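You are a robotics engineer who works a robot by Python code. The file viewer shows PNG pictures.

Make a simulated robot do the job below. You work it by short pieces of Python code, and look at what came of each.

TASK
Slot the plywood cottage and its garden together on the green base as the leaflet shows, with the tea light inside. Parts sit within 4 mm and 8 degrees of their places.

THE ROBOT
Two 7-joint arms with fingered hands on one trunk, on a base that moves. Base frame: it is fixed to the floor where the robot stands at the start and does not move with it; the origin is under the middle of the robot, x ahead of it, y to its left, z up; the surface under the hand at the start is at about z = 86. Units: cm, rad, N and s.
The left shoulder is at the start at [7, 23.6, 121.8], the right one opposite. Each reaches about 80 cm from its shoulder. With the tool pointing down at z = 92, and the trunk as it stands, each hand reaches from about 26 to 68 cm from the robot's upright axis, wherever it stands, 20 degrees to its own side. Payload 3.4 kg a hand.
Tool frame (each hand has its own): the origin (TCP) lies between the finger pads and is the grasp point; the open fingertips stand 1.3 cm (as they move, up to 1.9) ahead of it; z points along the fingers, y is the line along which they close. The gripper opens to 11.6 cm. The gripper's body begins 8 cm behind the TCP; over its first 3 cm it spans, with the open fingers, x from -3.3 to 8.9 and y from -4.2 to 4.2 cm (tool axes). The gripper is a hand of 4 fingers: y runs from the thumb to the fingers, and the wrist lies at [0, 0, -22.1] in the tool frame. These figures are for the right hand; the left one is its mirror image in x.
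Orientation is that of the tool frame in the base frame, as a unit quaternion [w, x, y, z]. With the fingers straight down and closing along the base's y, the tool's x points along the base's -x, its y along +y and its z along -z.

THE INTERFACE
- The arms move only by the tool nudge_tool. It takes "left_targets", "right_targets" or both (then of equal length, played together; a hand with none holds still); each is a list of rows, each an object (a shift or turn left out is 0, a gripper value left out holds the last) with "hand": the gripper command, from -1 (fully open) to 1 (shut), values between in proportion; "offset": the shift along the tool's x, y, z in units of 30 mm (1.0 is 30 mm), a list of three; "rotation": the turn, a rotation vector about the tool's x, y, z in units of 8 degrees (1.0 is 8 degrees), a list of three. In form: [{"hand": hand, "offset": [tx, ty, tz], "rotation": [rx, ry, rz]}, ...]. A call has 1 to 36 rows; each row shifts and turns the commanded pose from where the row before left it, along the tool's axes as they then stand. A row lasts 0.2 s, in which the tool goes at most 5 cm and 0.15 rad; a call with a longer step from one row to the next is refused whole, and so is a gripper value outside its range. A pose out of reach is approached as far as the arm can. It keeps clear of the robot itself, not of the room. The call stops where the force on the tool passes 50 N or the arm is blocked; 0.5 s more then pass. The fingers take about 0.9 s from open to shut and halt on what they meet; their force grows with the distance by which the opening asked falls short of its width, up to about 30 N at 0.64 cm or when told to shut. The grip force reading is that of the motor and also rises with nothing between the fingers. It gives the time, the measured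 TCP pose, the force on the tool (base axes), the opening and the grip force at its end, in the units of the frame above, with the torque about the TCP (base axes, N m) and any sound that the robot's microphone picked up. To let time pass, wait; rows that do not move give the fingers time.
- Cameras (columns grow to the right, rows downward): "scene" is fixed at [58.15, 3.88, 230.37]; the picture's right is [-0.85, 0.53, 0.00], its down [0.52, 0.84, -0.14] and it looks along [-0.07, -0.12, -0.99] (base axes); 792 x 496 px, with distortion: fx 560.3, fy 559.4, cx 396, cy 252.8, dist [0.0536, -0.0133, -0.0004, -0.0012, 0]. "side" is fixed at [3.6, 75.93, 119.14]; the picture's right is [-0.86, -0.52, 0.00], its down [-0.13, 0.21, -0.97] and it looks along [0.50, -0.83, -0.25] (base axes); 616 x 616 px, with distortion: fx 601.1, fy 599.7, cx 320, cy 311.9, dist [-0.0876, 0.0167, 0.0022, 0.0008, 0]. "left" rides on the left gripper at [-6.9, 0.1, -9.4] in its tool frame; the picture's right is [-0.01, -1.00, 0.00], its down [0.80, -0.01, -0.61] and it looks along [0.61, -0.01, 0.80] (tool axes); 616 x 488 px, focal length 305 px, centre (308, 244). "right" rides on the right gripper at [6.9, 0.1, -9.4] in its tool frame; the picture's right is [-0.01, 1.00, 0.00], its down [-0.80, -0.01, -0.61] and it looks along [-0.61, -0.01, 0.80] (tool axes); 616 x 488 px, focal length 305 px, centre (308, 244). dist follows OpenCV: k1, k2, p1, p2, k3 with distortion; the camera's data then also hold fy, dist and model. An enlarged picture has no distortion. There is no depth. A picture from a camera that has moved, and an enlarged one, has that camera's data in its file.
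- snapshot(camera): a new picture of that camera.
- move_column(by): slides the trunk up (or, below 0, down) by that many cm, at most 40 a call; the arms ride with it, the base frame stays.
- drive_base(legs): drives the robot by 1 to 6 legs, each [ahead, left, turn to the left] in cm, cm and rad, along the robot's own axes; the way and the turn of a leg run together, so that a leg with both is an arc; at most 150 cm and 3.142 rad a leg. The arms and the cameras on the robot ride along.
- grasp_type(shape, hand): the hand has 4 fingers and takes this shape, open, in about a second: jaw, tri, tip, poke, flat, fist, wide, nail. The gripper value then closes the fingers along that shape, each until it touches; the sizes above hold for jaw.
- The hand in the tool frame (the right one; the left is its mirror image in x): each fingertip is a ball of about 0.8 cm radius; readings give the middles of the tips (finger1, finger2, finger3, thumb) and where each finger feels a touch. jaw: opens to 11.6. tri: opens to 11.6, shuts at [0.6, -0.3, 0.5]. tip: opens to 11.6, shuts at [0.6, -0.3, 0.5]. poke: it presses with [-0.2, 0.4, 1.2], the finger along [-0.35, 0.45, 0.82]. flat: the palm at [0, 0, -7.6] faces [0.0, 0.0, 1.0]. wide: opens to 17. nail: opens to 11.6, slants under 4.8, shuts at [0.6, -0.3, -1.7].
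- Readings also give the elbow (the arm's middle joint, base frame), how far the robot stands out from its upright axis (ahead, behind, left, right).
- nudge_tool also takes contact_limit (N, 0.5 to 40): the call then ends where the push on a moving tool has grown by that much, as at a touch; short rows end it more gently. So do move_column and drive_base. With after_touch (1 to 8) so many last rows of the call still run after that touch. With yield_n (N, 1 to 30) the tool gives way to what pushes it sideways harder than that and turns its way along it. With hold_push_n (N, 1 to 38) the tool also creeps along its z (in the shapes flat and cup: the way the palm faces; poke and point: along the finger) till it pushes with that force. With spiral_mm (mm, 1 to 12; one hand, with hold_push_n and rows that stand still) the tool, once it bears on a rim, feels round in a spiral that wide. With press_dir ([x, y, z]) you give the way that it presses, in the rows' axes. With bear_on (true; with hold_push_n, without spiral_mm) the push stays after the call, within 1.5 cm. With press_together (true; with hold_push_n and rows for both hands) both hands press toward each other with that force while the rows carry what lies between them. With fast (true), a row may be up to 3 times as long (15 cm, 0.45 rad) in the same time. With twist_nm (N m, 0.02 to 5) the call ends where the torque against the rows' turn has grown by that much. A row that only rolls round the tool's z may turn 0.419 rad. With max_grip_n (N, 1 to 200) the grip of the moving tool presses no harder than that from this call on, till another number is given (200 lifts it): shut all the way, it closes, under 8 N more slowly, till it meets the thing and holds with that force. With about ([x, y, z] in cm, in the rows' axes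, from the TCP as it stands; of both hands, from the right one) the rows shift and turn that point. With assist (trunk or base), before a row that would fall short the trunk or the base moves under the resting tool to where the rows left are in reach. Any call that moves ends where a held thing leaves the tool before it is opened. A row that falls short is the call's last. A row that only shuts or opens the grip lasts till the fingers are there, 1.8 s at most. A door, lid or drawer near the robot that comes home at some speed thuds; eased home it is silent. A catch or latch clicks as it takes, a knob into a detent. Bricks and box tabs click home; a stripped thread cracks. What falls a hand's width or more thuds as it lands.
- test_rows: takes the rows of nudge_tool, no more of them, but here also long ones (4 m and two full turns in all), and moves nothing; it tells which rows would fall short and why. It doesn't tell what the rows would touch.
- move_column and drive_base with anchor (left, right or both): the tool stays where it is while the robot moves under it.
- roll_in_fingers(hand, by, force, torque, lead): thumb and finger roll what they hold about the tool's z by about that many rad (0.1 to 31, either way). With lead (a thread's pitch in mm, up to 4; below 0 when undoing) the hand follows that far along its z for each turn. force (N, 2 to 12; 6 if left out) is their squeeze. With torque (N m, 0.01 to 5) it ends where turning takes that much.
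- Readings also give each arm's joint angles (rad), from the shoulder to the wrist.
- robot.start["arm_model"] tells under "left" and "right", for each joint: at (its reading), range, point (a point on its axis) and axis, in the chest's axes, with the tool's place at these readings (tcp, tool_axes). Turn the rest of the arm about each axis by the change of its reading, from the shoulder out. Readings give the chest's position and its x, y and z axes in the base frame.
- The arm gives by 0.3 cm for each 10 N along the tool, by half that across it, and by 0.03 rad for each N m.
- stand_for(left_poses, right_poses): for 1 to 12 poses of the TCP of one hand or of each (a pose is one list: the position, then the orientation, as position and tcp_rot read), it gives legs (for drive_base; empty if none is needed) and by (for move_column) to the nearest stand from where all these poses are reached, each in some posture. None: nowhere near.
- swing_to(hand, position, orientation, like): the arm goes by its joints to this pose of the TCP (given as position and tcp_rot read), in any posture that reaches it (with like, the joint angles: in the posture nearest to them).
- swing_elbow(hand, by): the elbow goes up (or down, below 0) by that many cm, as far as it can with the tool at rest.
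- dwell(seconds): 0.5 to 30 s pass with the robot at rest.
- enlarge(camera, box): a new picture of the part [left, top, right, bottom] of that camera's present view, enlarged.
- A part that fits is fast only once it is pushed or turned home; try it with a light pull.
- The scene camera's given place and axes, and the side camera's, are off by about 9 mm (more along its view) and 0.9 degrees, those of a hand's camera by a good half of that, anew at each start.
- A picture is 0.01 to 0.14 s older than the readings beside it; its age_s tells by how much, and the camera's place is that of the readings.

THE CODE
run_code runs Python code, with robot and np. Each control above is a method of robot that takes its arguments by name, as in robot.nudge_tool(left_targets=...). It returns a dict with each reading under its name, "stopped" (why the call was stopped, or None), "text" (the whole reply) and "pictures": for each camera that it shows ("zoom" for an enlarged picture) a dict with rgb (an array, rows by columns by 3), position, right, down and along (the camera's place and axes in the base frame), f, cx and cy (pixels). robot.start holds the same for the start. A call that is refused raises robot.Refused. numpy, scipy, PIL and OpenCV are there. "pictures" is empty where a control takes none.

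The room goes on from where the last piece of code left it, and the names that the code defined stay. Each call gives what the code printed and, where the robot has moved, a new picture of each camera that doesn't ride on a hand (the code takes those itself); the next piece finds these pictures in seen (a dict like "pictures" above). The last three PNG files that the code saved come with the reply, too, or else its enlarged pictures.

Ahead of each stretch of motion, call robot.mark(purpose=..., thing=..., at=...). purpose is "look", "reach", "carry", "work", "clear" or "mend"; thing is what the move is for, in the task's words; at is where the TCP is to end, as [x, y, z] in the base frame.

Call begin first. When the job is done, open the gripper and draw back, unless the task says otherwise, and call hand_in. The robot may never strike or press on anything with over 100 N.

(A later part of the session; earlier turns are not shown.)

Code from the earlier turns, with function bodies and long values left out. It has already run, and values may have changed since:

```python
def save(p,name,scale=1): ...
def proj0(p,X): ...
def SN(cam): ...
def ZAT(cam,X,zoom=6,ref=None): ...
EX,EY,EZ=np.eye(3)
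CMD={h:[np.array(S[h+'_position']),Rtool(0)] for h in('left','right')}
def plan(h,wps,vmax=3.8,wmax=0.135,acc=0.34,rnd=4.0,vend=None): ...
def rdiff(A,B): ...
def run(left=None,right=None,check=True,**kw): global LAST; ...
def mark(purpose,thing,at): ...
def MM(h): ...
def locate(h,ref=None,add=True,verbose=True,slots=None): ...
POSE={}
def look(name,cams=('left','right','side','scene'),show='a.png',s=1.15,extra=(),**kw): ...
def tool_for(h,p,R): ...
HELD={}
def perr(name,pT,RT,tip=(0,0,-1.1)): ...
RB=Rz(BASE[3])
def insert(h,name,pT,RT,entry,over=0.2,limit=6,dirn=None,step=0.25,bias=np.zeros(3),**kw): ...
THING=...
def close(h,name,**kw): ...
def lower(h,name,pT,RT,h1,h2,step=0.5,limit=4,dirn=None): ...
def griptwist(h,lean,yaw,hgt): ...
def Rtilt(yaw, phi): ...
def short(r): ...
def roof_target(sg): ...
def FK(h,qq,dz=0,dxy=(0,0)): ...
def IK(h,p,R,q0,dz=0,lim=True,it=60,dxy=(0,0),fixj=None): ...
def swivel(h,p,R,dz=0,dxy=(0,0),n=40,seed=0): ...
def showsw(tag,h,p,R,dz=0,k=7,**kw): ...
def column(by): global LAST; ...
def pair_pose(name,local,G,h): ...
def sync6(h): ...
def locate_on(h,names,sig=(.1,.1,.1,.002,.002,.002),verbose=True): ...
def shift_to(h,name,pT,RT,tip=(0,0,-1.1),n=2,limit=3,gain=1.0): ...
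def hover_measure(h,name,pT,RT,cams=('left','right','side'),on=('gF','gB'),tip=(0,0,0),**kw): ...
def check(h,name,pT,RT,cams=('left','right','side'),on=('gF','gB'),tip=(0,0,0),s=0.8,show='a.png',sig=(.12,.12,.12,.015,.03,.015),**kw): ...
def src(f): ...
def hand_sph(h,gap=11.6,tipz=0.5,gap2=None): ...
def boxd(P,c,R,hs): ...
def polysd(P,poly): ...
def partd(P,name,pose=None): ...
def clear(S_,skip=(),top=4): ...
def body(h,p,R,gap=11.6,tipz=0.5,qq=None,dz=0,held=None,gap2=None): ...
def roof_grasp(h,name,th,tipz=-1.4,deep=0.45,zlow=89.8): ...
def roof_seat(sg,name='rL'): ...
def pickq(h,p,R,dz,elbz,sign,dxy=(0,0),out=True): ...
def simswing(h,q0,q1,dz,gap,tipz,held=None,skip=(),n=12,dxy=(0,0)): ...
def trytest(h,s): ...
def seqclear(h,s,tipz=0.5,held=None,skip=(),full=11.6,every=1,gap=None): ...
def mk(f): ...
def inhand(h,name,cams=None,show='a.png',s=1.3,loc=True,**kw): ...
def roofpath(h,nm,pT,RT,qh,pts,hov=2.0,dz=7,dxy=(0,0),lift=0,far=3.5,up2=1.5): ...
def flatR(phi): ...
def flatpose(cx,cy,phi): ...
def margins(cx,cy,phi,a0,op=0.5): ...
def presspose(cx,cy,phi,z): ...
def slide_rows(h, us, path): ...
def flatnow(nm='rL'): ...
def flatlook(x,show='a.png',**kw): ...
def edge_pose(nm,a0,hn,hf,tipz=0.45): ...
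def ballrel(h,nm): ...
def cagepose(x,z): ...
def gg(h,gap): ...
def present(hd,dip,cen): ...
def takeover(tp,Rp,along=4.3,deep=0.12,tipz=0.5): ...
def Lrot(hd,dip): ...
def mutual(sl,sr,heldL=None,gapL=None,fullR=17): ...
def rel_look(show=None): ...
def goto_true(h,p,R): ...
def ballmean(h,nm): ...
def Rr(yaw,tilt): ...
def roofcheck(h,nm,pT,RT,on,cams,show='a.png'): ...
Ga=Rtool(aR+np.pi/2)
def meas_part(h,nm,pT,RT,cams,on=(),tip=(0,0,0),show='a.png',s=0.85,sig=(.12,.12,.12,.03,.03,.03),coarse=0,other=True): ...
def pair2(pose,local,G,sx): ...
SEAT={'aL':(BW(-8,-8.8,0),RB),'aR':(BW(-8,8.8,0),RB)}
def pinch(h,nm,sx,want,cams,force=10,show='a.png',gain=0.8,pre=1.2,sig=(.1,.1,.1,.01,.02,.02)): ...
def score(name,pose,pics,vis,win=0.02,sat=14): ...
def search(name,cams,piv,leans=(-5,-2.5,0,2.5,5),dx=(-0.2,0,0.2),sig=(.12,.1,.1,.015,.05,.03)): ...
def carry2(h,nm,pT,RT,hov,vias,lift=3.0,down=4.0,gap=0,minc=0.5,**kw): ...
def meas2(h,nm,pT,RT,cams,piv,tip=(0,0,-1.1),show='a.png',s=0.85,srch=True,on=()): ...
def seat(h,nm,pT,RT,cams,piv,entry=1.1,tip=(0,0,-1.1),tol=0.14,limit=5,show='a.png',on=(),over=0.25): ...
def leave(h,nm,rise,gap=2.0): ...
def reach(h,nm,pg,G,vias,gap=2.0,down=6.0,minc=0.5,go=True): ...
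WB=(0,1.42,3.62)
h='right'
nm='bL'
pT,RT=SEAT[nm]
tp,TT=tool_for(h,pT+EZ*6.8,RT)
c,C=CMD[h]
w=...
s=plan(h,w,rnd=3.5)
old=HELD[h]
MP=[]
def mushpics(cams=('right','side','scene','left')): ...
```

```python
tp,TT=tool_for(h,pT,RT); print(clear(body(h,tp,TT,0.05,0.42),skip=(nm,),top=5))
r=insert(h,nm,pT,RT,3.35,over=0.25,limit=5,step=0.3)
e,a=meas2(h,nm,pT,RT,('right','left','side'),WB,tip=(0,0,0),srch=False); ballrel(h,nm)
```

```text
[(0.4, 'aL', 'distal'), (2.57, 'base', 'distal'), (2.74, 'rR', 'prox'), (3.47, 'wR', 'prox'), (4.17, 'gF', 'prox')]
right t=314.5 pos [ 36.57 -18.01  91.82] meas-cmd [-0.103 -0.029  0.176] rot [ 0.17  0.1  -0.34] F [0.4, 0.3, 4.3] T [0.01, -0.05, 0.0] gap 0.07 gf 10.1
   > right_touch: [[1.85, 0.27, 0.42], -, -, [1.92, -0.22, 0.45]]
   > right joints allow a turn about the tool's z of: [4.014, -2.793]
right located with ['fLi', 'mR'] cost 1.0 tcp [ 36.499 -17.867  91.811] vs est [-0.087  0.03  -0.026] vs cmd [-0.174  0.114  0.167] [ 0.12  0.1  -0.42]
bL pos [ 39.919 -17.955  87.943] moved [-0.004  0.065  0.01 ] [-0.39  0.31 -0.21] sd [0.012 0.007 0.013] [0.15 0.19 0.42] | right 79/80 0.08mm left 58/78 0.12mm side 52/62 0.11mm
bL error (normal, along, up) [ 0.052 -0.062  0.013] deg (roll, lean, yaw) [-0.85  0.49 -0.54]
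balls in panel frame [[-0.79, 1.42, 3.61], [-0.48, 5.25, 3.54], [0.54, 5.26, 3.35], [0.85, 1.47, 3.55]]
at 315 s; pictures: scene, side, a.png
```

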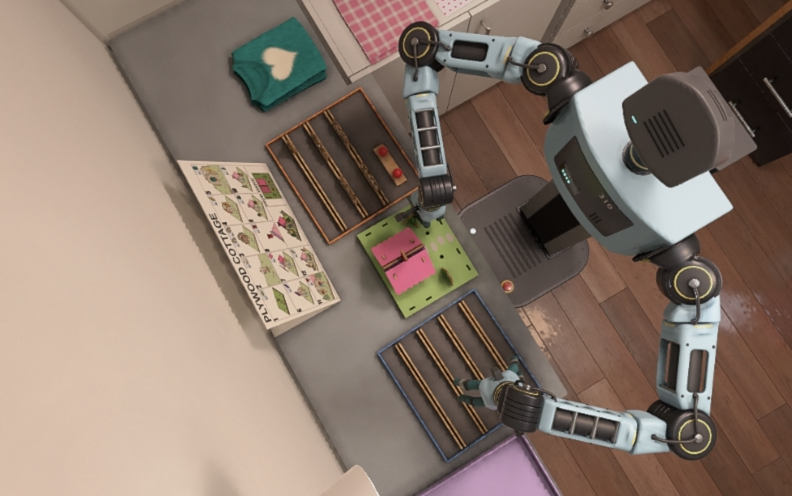

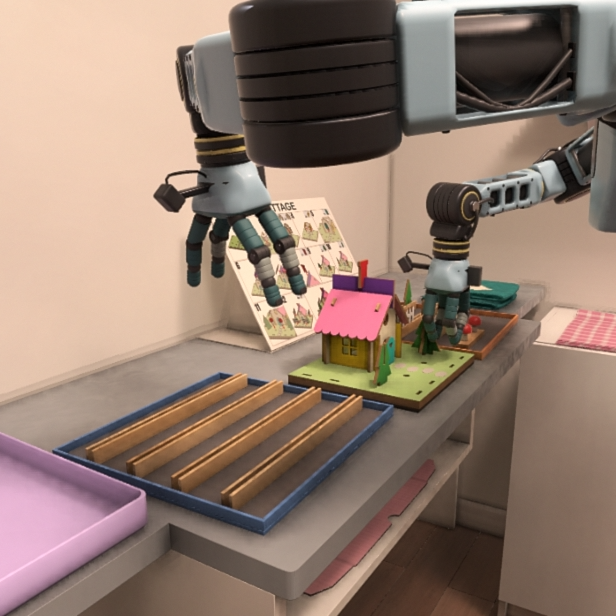

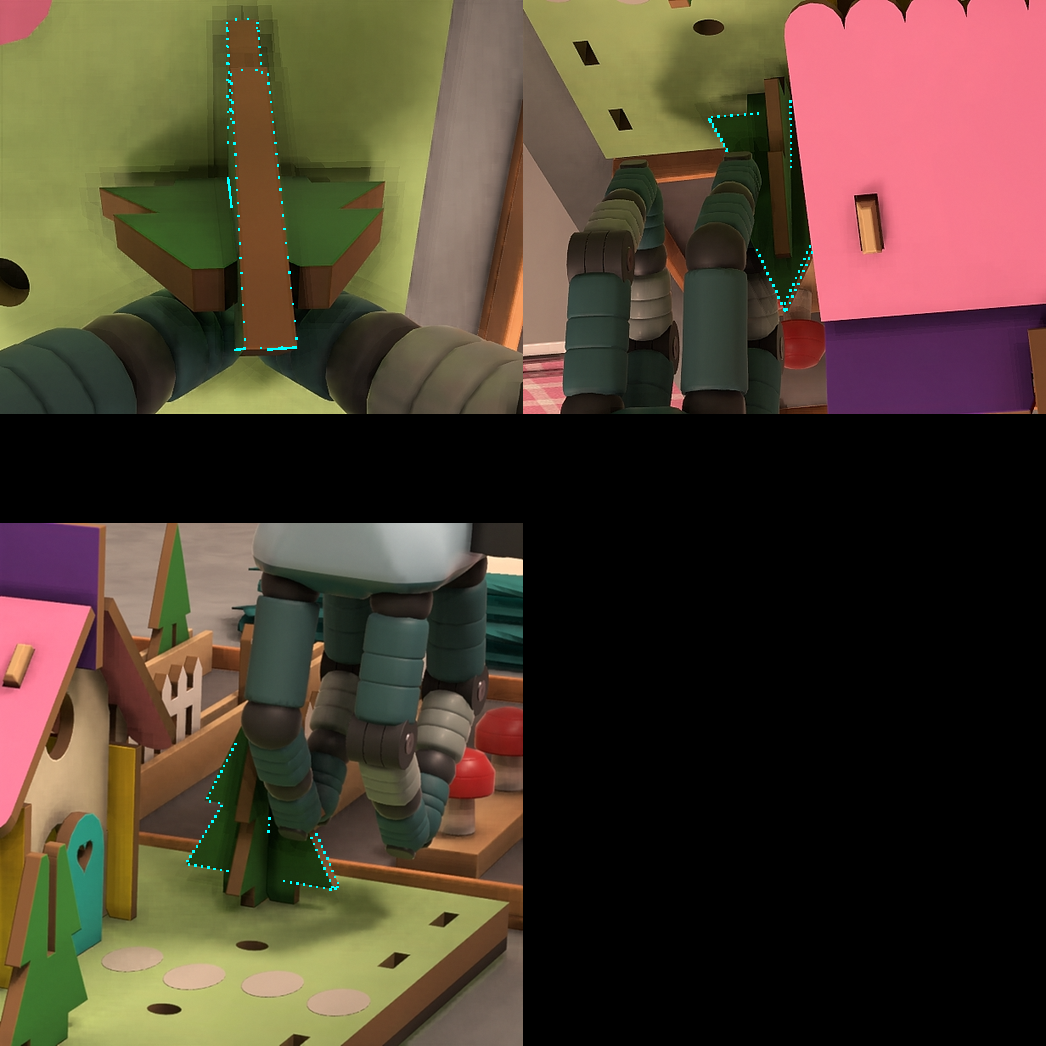

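```python
r=leave(h,nm,6.5,gap=2.0)
locate(h,add=False); look('bL',show=None,sig=(.1,.1,.05,.02,.02,.02),coarse=0,ranges=(.12,.08,.05)); perr('bL',*SEAT['bL'],tip=(0,0,0))
look('aL',show=None,sig=(.1,.1,.05,.02,.02,.02),coarse=0,ranges=(.12,.08,.05)); perr('aL',*SEAT['aL'],tip=(0,0,0))
mushpics(('right',))
nm='bR'; look(nm,cams=('side','scene'),show='a.png',sig=(.05,.2,.03,.005,.03,.01),coarse=0.3)
pg=pair2(POSE[nm],WB,Ga,1)+np.array([0.3,0.1,0.3]); print(pg)
reach(h,nm,pg,Ga,[(40,-24,101),(52,-42,101)],gap=2.0,down=7.0,go=False)
```

```text
[(0.36, 'aL', 'distal'), (0.37, 'aL', 'distal')]
right t=317.2 pos [ 36.52 -18.06  98.05] meas-cmd [ 0.021 -0.193 -0.175] rot [ 0.16  0.11 -0.23] F [-0.8, 0.2, -0.5] T [0.02, 0.0, 0.01] gap 2.15 gf 0.1
   > right joints allow a turn about the tool's z of: [3.491, -2.618]
right located with ['fLi', 'fLo', 'mL'] cost 1.5 tcp [ 36.438 -17.95   98.093] vs est [-0.069  0.019  0.013] vs cmd [-0.061 -0.084 -0.132] [ 0.17  0.2  -0.35]
bL pos [ 39.874 -17.95   87.989] moved [-0.036  0.032  0.046] [ 0.18 -0.6  -0.22] sd [0.007 0.007 0.012] [0.14 0.15 0.24] | left 73/115 0.19mm right 97/100 0.10mm side 89/138 0.24mm scene 119/129 0.16mm
bL error (normal, along, up) [ 0.057 -0.017  0.059] deg (roll, lean, yaw) [-0.68 -0.11 -0.76]
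aL pos [ 39.878 -17.961  87.984] moved [0.012 0.06  0.024] [-0.17 -0.04  0.18] sd [0.006 0.013 0.018] [0.29 0.14 0.17] | left 76/87 0.19mm right 127/133 0.09mm side 81/85 0.18mm scene 113/131 0.16mm
aL error (normal, along, up) [0.021 0.046 0.054] deg (roll, lean, yaw) [-0.1  -0.19  0.42]
bR pos [ 57.258 -50.487  86.582] moved [-0.003  0.003 -0.   ] [ 0.06  0.07 -0.07] sd [0.012 0.036 0.019] [0.27 0.22 0.34] | side 101/105 0.06mm scene 96/118 0.14mm
[ 57.47  -47.085  90.928]
18 [((0.43, 'bR', 'distal'), 16), ((0.43, 'bR', 'distal'), 17), ((0.52, 'bR', 'distal'), 15), ((0.91, 'bR', 'distal'), 14)]
every row is in reach
at 317 s; pictures: scene, side, a.png
```

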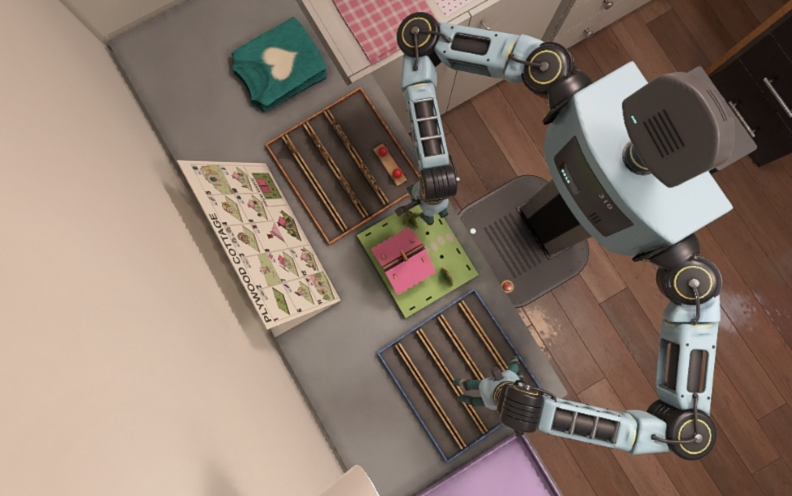

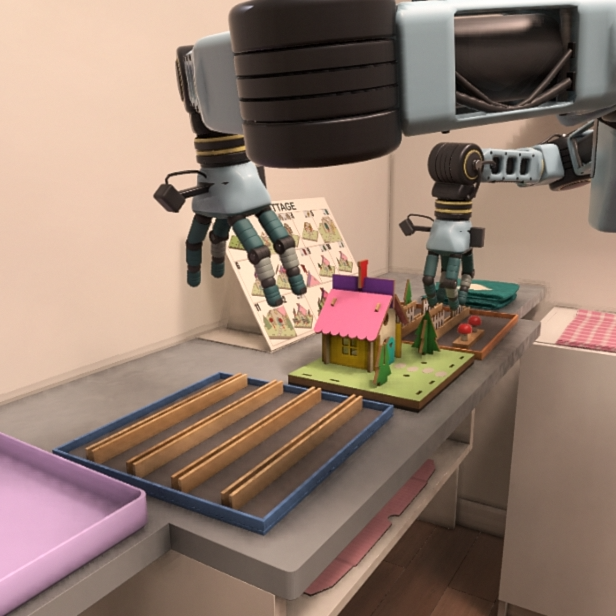

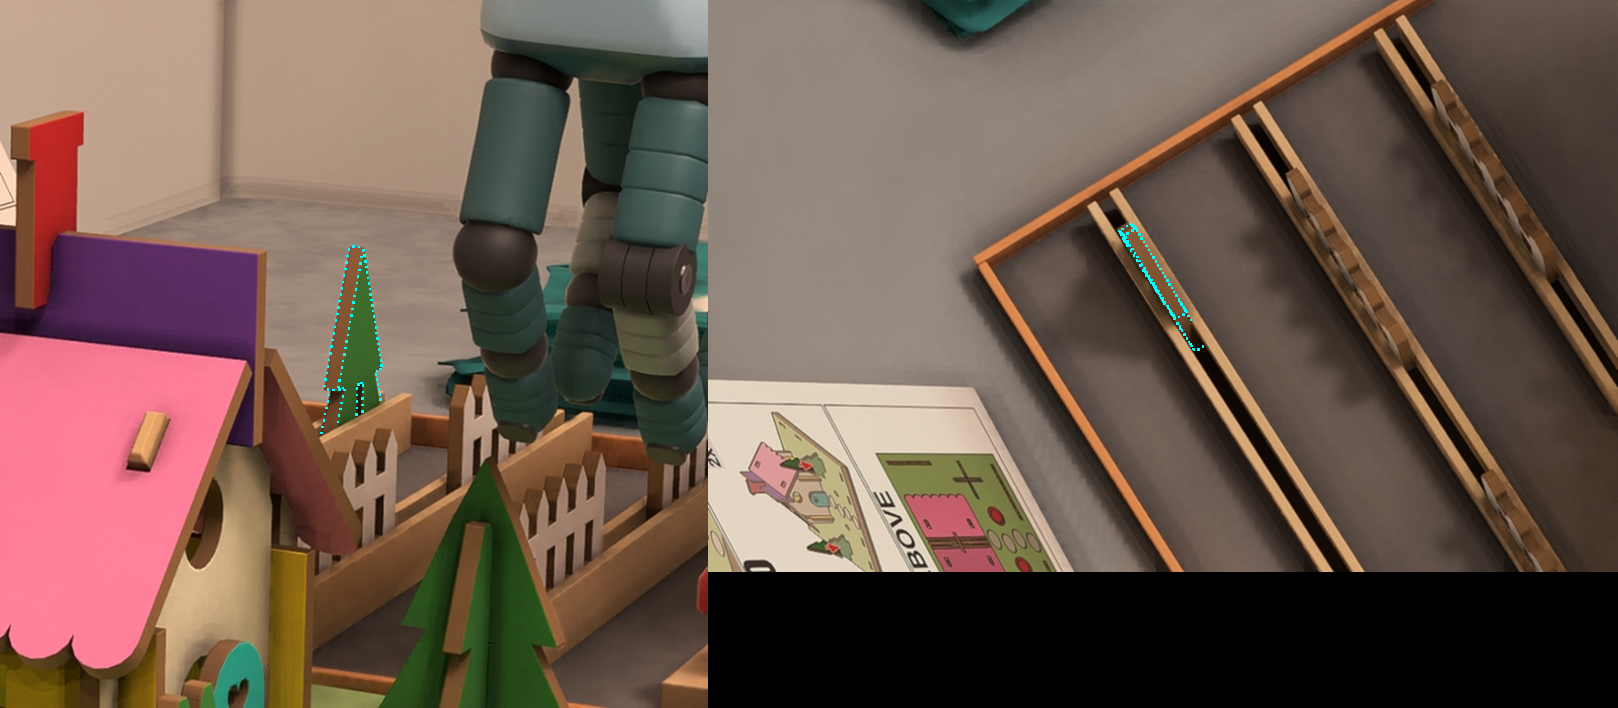

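```python
pg=pair2(POSE[nm],WB,Ga,1)+np.array([0.25,0.05,0.3])
r=reach(h,nm,pg,Ga,[(40,-24,100.5),(53,-42,100.5)],gap=2.2,down=7.0,minc=0.45)
locate(h,add=False); look(nm,cams=('right','side'),sig=(.1,.1,.05,.01,.03,.02),coarse=0.3,show='a.png'); ballrel(h,nm)
save(SN('right'),'b.png',1.5)
```

```text
18 [((0.58, 'bR', 'distal'), 17), ((0.59, 'bR', 'distal'), 16), ((0.66, 'bR', 'distal'), 15), ((1.01, 'bR', 'distal'), 14)]
every row is in reach
right t=321.3 pos [ 57.33 -47.43  90.36] meas-cmd [-0.09  -0.295 -0.568] rot [0.64 0.34 0.02] F [0.0, 0.5, 0.9] T [-0.02, -0.03, 0.02] gap 2.14 gf 0.1
   > right joints allow a turn about the tool's z of: [3.316, -2.618]
right located with ['sRb'] cost 0.4 tcp [ 57.295 -47.435  90.361] vs est [-0.054 -0.021 -0.034] vs cmd [-0.125 -0.3   -0.567] [0.55 0.35 0.06]
bR pos [ 57.338 -50.549  86.581] moved [ 0.044 -0.066 -0.   ] [ 0.02 -0.5   0.21] sd [0.006 0.023 0.028] [0.39 0.14 0.21] | right 110/111 0.06mm side 56/58 0.09mm
balls in panel frame [[-1.8, 1.16, 3.34], [-1.84, 4.94, 3.3], [1.92, 5.08, 3.33], [2.09, 1.21, 3.21]]
at 321 s; pictures: scene, side, a.png, b.png
```

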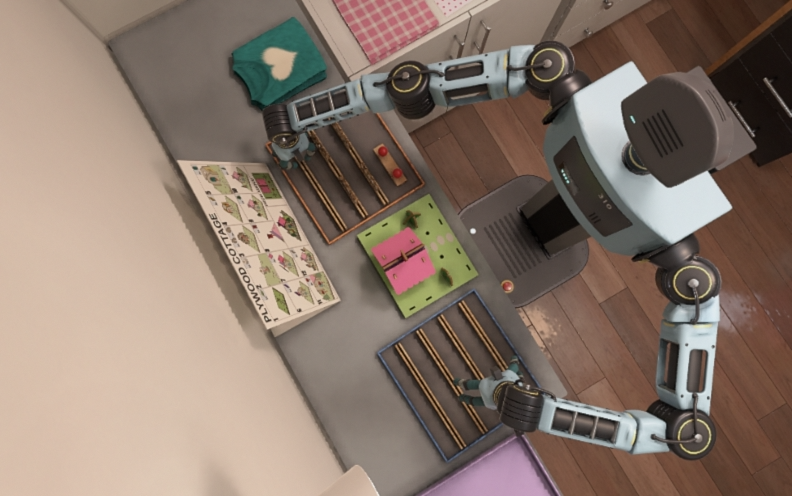

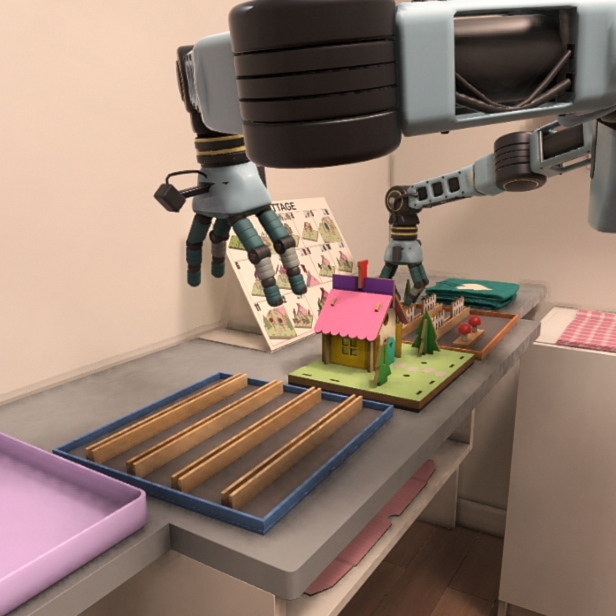

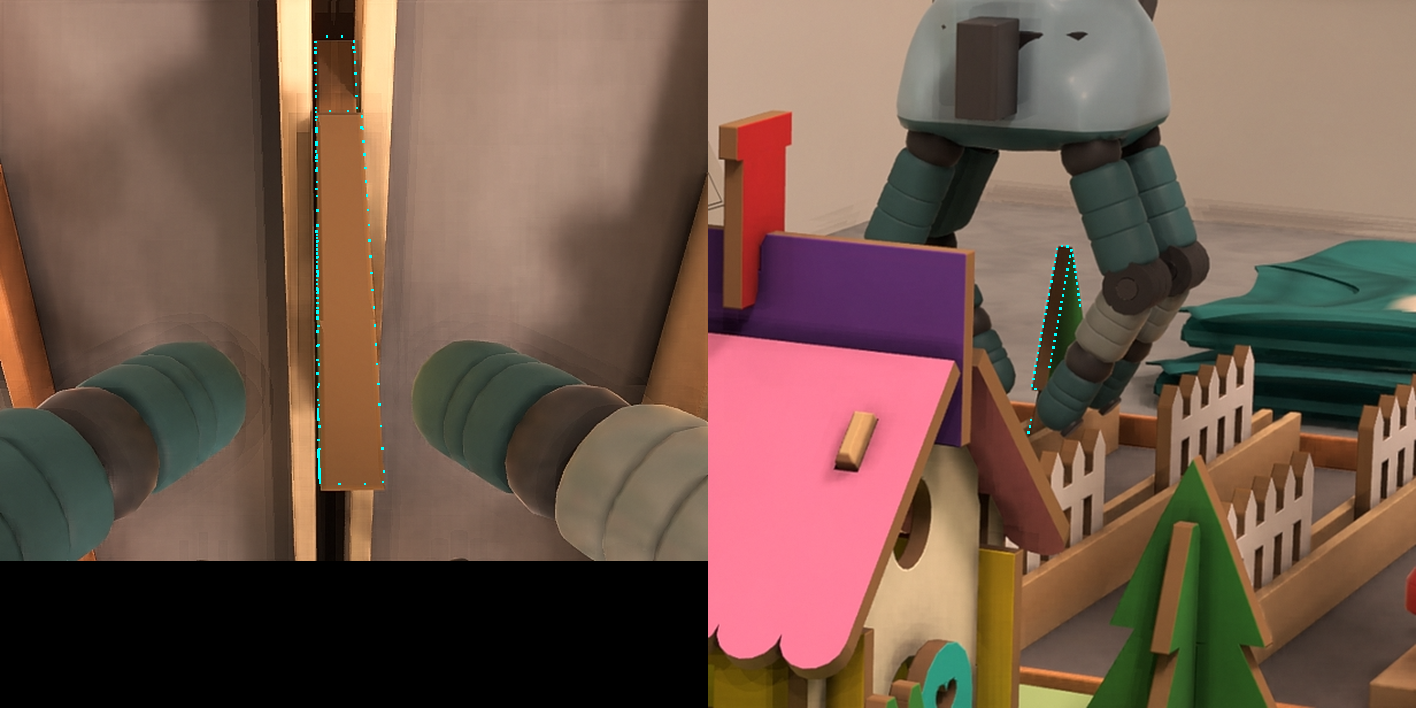

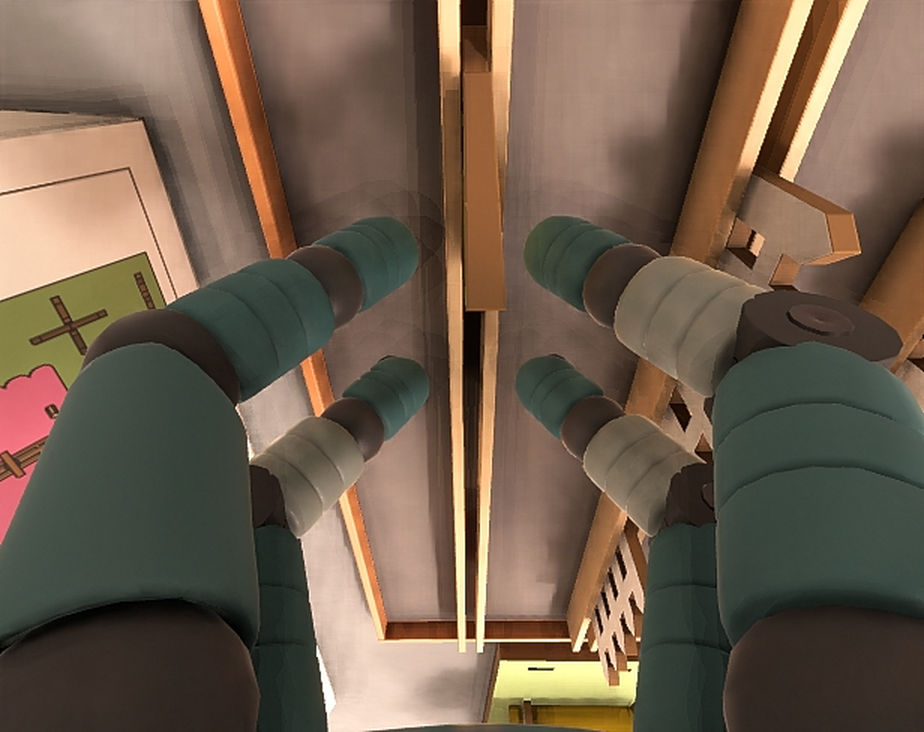

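```python
r=pinch(h,nm,1,WB,('right','side'),gain=0.95); ballrel(h,nm)
save(SN('right'),'b.png',1.5)
```

```text
bR pos [ 57.337 -50.53   86.582] moved [-0.001  0.014  0.001] [ 0.08 -0.02  0.06] sd [0.007 0.028 0.033] [0.43 0.15 0.22] | right 111/111 0.07mm side 56/58 0.10mm
grip point [0.078 1.22  3.333]
right t=322.9 pos [ 57.38 -47.33  90.52] meas-cmd [ 0.041 -0.38  -0.682] rot [ 0.48  0.33 -0.47] F [0.6, -0.1, 0.5] T [-0.02, -0.06, -0.02] gap 0.0 gf 10.3
   > right_touch: [[1.92, 0.37, 0.47], -, -, [1.9, -0.07, 0.51]]
   > right joints allow a turn about the tool's z of: [3.316, -2.618]
[[1.85, 1.04, 0.52], [-1.89, 0.39, 0.39], [-1.92, -0.67, 0.5], [1.79, -0.63, 0.49]]
[(11.85, [-0.0, -3.0, 0.1]), (11.69, [0.1, -2.8, 0.1]), (11.17, [0.3, -2.5, 0.0]), (9.31, [0.3, -5.1, -1.3])]
bR pos [ 57.397 -50.463  86.606] moved [ 0.013 -0.003  0.023] [ 0.16 -0.09 -0.23] sd [0.007 0.022 0.067] [0.41 0.18 0.3 ] | right 95/96 0.05mm side 11/12 0.07mm
[ 3.275 -0.006  3.963] [[-0.006, -1.0, 0.001], [-0.998, 0.006, 0.06], [-0.06, -0.001, -0.998]]
balls in panel frame [[-0.83, 1.43, 3.5], [-0.15, 5.17, 3.58], [0.9, 5.19, 3.41], [0.84, 1.48, 3.43]]
at 323 s; pictures: scene, side, a.png, b.png
```

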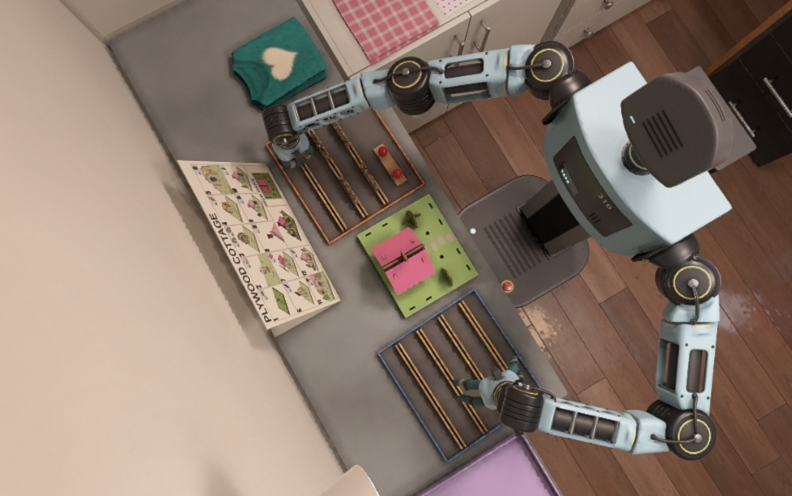

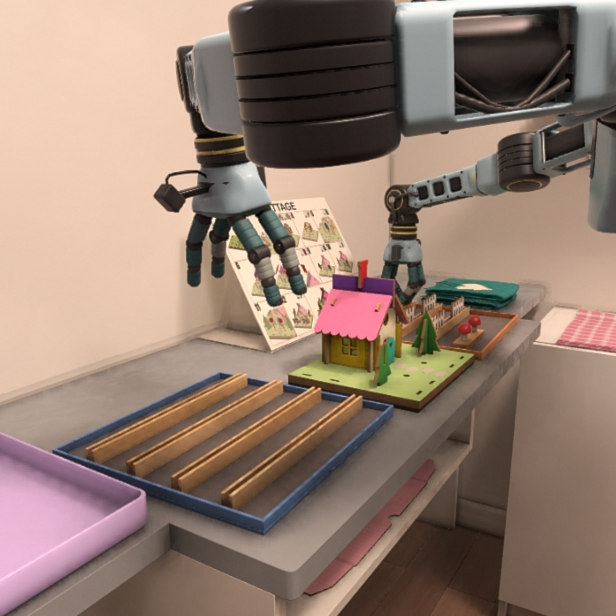

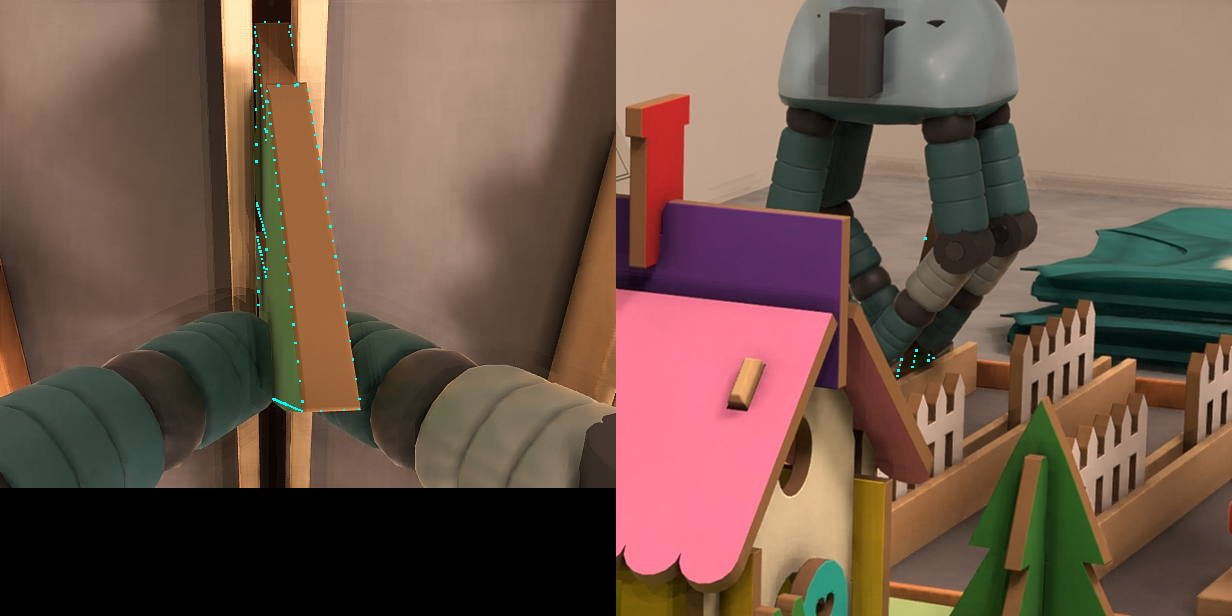

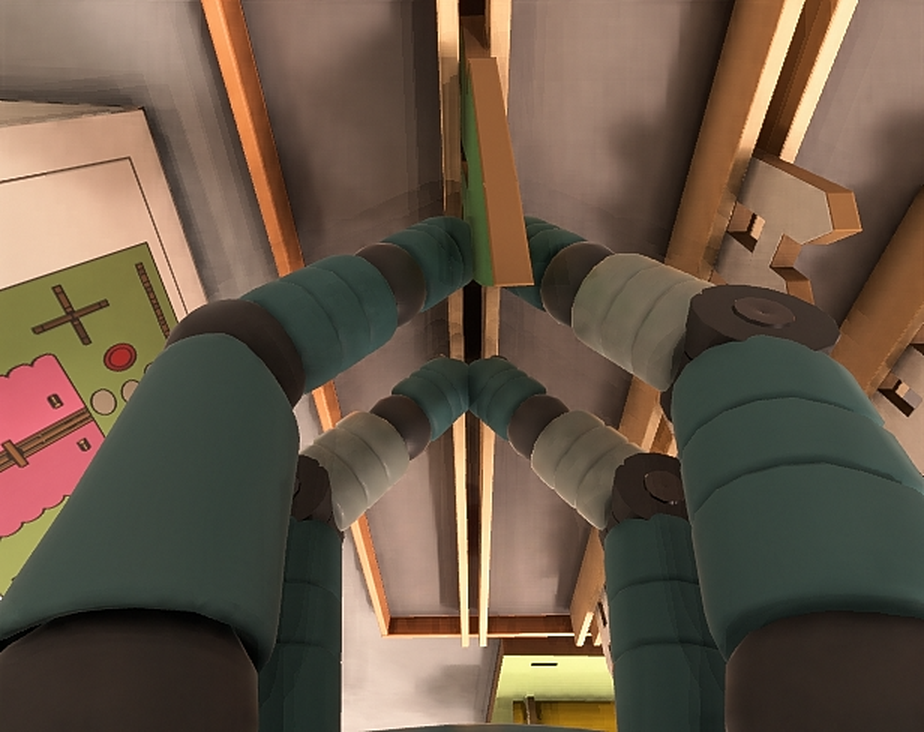

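```python
pT,RT=SEAT[nm]; tp,TT=tool_for(h,pT+EZ*6.9,RT); c,C=CMD[h]
w=[(c+EZ*5.0,C,None),(np.array([50,-41,101.5]),None,None),(np.array([35,-19,102.5]),TT,None),(np.array([34.8,-8,102.3]),TT,None),(tp+EZ*3+np.array([0,-0.3,0]),TT,None),(tp+EZ*0.25,TT,None),(tp,TT,None)]
s=plan(h,w,rnd=3.5); seqclear(h,s,0.42,held=nm,skip=(nm,),gap=0); t_=trytest(h,s); print(t_[:300])
cl=min(clear(body(h,p_,R_,0,0.42,held=nm),skip=(nm,'railR0'))[0] for p_,R_,g in s); print(cl)
if 'every row' in t_ and cl[0]>0.7:
    mark('carry',THING[nm],tp); r=run(**{h:s}); old=HELD[h]
    e,a=meas2(h,nm,pT,RT,('right','left','side','scene'),WB,tip=(0,0,0)); print('in-hand change',rdiff(HELD[h][1],old[1]).round(2)); ballrel(h,nm)
    save(SN('right'),'b.png',1.5)
```

```text
0 [ 57.3 -46.9  91.8] [ 0. -0. -1.] [(-0.27, 'railR0', 'held'), (0.83, 'trayR', 'held')]
1 [ 57.3 -46.9  93.6] [ 0. -0. -1.] [(1.52, 'railR0', 'held'), (2.62, 'trayR', 'held')]
2 [ 56.7 -46.5  96.3] [-0. -0. -1.] [(4.19, 'railR0', 'held'), (5.11, 'leaflet', 'prox')]
3 [ 54.8 -44.9  98. ] [-0.   -0.01 -1.  ] [(4.96, 'f3', 'held'), (5.97, 'leaflet', 'prox')]
4 [ 52.7 -43.2  99.6] [-0.01 -0.01 -1.  ] [(5.07, 'f3', 'held'), (7.73, 'leaflet', 'prox')]
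5 [ 50.6 -41.3 100.9] [-0.01 -0.01 -1.  ] [(5.79, 'f3', 'held'), (8.35, 'f1', 'held')]
6 [ 48.7 -39.  101.6] [-0.01 -0.02 -1.  ] [(6.48, 'f3', 'held'), (7.67, 'f1', 'held')]
7 [ 46.9 -36.4 101.7] [-0.01 -0.03 -1.  ] [(7.28, 'f1', 'held'), (7.37, 'f3', 'held')]
8 [ 45.1 -33.8 101.8] [-0.01 -0.03 -1.  ] [(7.13, 'f1', 'held'), (7.15, 'f2', 'held')]
9 [ 43.3 -31.1 101.9] [-0.01 -0.04 -1.  ] [(7.11, 'f2', 'held'), (7.54, 'f1', 'held')]
10 [ 41.5 -28.5 102.1] [-0.01 -0.04 -1.  ] [(6.97, 'f2', 'held'), (8.11, 'f1', 'held')]
11 [ 39.7 -25.9 102.2] [-0.01 -0.05 -1.  ] [(7.33, 'f2', 'held'), (8.02, 'bL', 'distal')]
12 [ 37.9 -23.3 102.3] [-0.01 -0.05 -1.  ] [(6.74, 'bL', 'held'), (7.27, 'aL', 'held')]
13 [ 36.2 -20.6 102.4] [-0.   -0.06 -1.  ] [(4.48, 'bL', 'held'), (5.44, 'aL', 'held')]
14 [ 35.1 -17.5 102.5] [ 0.   -0.06 -1.  ] [(3.38, 'bL', 'held'), (4.89, 'aL', 'held')]
15 [ 34.9 -13.9 102.4] [ 0.   -0.06 -1.  ] [(3.26, 'rR', 'held'), (3.94, 'gF', 'held')]
16 [ 34.9 -10.2 102.3] [ 0.   -0.06 -1.  ] [(1.56, 'rR', 'held'), (2.02, 'ridge', 'held')]
17 [ 35.2  -6.6 102.2] [ 0.   -0.06 -1.  ] [(1.43, 'rL', 'held'), (2.25, 'ridge', 'held')]
18 [ 35.9  -3.5 102. ] [ 0.   -0.06 -1.  ] [(2.7, 'rL', 'held'), (3.18, 'gF', 'held')]
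19 [ 36.5  -1.1 101.7] [ 0.   -0.06 -1.  ] [(4.07, 'aR', 'held'), (4.08, 'rL', 'held')]
20 [ 36.6  -0.3 100.2] [ 0.   -0.06 -1.  ] [(2.56, 'aR', 'held'), (3.59, 'rL', 'held')]
21 [36.6 -0.2 99.1] [ 0.   -0.06 -1.  ] [(1.51, 'aR', 'held'), (2.93, 'rL', 'held')]
22 [36.6 -0.2 98.8] [ 0.   -0.06 -1.  ] [(1.15, 'aR', 'held'), (2.69, 'rL', 'held')]
every row is in reach
right fingertips at the last pose, as now bent (base frame): [[38.6, -1.4, 98.3], [34.8, -0.8, 98.4], [34.8, 0.3, 98.3], [38.6, 0.2, 98.2]]
(0.83, 'trayR', 'held')
right t=328.6 pos [36.96 -0.37 98.7 ] meas-cmd [ 0.354 -0.219 -0.083] rot [ 0.44  0.38 -0.27] F [-0.6, -0.3, 0.1] T [0.04, -0.01, 0.0] gap 0.0 gf 9.9
   > right_touch: [[1.9, 0.4, 0.48], -, -, [1.85, -0.1, 0.5]]
   > right joints allow a turn about the tool's z of: [3.142, -2.967]
right located with ['fRo', 'fRi', 'mR', 'mL'] cost 1.7 tcp [36.804 -0.264 98.841] vs est [-0.118 -0.     0.078] vs cmd [ 0.197 -0.112  0.059] [ 0.41  0.35 -0.3 ]
[(11.67, [1.9, 1.9, -0.9]), (11.65, [1.9, 1.9, -0.9]), (10.01, [1.3, 0.2, -0.1])]
bR pos [39.977 -0.568 94.836] moved [ 0.003 -0.     0.005] [-0.01 -0.06 -0.01] sd [0.009 0.01  0.013] [0.19 0.14 0.34] | right 87/88 0.04mm left 139/165 0.14mm side 93/97 0.11mm scene 80/108 0.20mm
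bR error (normal, along, up) [-0.161 -0.094  6.906] deg (roll, lean, yaw) [ 2.25  1.45 -1.22]
in-hand change [-1.88 -1.93  0.82]
balls in panel frame [[-0.71, 1.3, 3.51], [-0.29, 5.21, 3.44], [0.72, 5.24, 3.41], [0.76, 1.53, 3.44]]
at 329 s; pictures: scene, side, a.png, b.png
```

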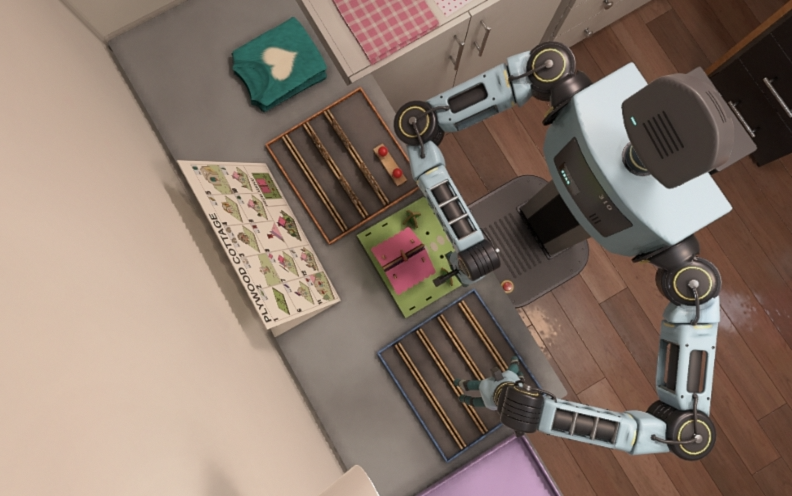

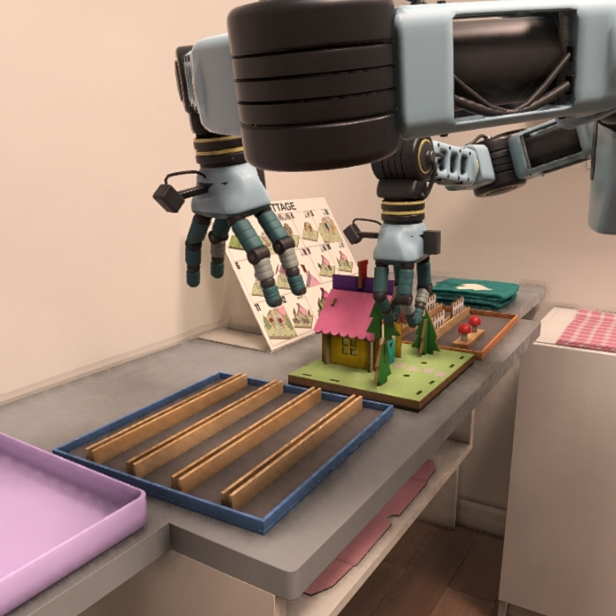

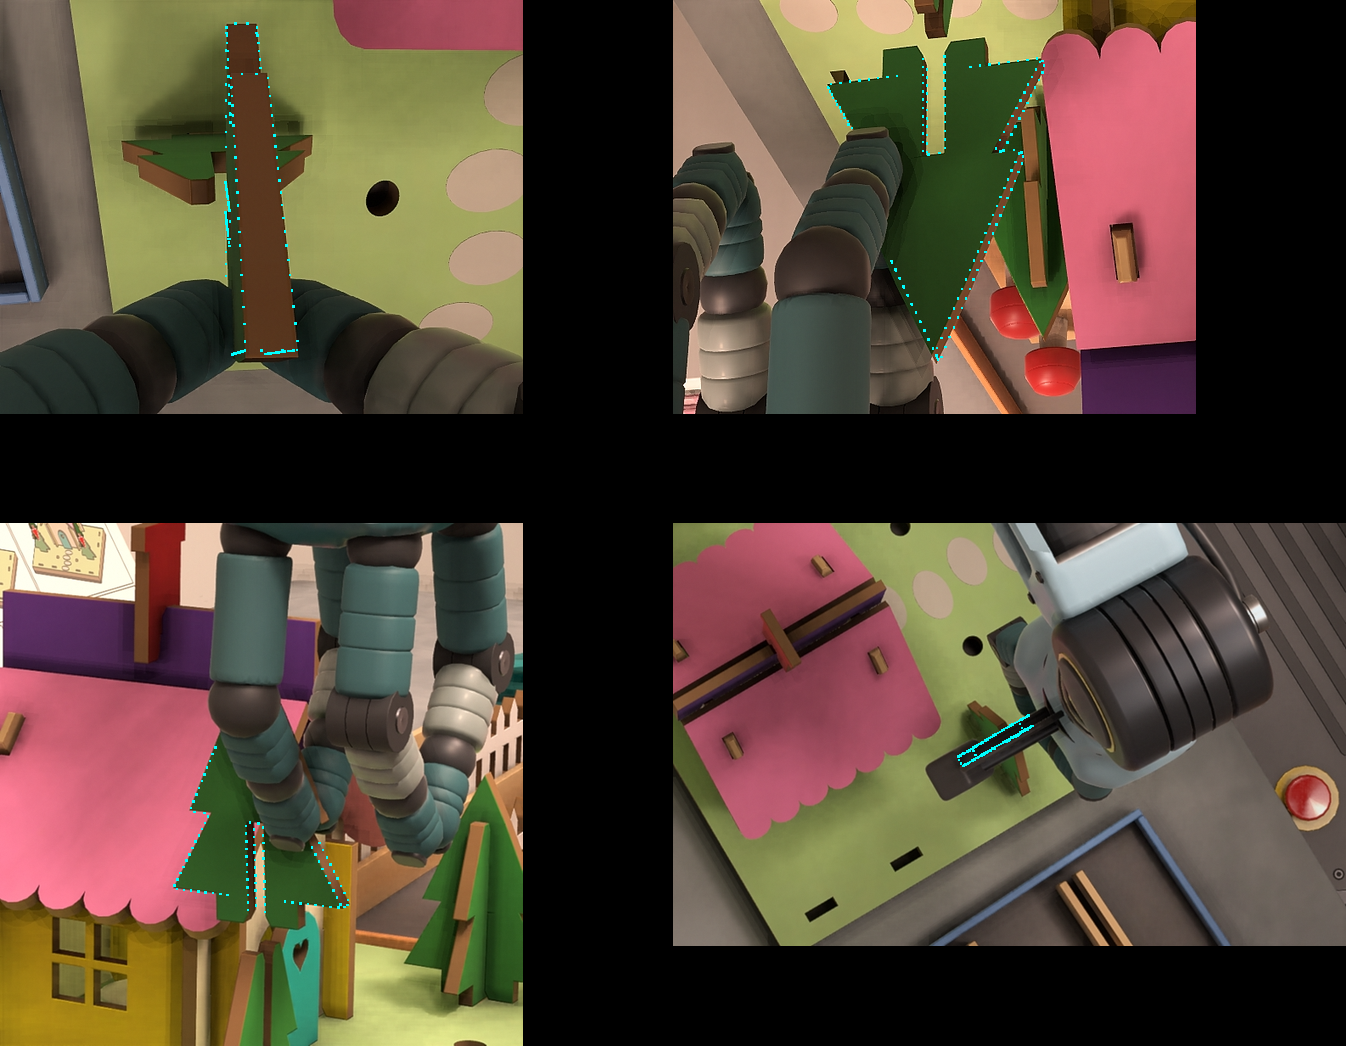

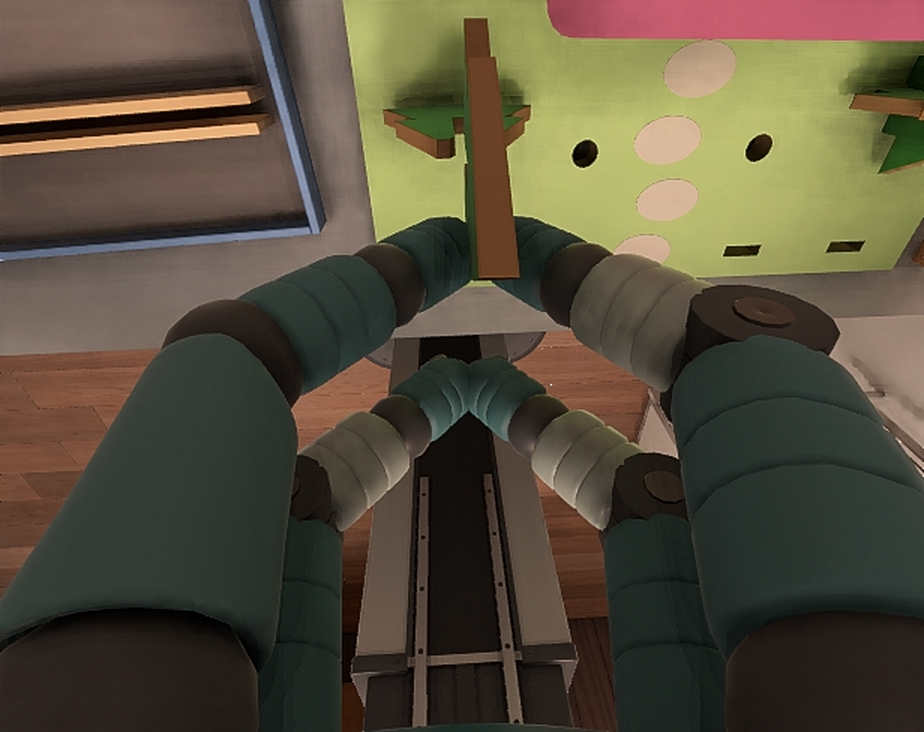

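```python
look('aR',show=None,sig=(.1,.1,.05,.02,.02,.02),coarse=0,ranges=(.12,.08,.05)); perr('aR',*SEAT['aR'],tip=(0,0,0)); perr('aR',*SEAT['aR'],tip=(0,0,6))
r=lower(h,nm,pT,RT,6.55,3.45,step=0.5,limit=3)
e,a=meas2(h,nm,pT,RT,('right','left','side'),WB,tip=(0,0,0),srch=False); ballrel(h,nm)
```

```text
aR pos [39.881 -0.418 87.965] moved [ 0.002 -0.008  0.006] [-0.1  -0.05 -0.11] sd [0.005 0.01  0.014] [0.25 0.13 0.15] | left 144/146 0.08mm right 115/116 0.07mm side 139/145 0.11mm scene 120/135 0.13mm
aR error (normal, along, up) [-0.002 -0.012  0.035] deg (roll, lean, yaw) [ 0.05 -0.11  0.07]
aR error (normal, along, up) [-0.014 -0.017  0.035] deg (roll, lean, yaw) [ 0.05 -0.11  0.07]
right t=330.9 pos [36.42 -0.33 95.15] meas-cmd [ 0.067 -0.171 -0.054] rot [ 0.36  0.61 -0.04] F [0.4, -0.3, -0.5] T [0.03, 0.0, -0.02] gap 0.0 gf 9.2
   > right_touch: [[1.88, 0.46, 0.53], -, -, [1.88, -0.1, 0.49]]
   > right joints allow a turn about the tool's z of: [3.316, -2.967]
right located with ['mR', 'mL'] cost 0.5 tcp [36.406 -0.289 95.22 ] vs est [-0.011 -0.041  0.058] vs cmd [ 0.053 -0.131  0.016] [ 0.26  0.56 -0.07]
bR pos [39.726 -0.464 91.326] moved [ 0.035 -0.021 -0.002] [ 0.33  1.11 -0.09] sd [0.01  0.009 0.013] [0.19 0.16 0.36] | right 85/87 0.05mm left 107/126 0.15mm side 71/74 0.12mm
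bR error (normal, along, up) [-0.057  0.157  3.396] deg (roll, lean, yaw) [0.51 1.27 0.11]
balls in panel frame [[-0.73, 1.45, 3.56], [-0.32, 5.22, 3.41], [0.69, 5.26, 3.4], [0.74, 1.55, 3.44]]
at 331 s; pictures: scene, side, a.png
```

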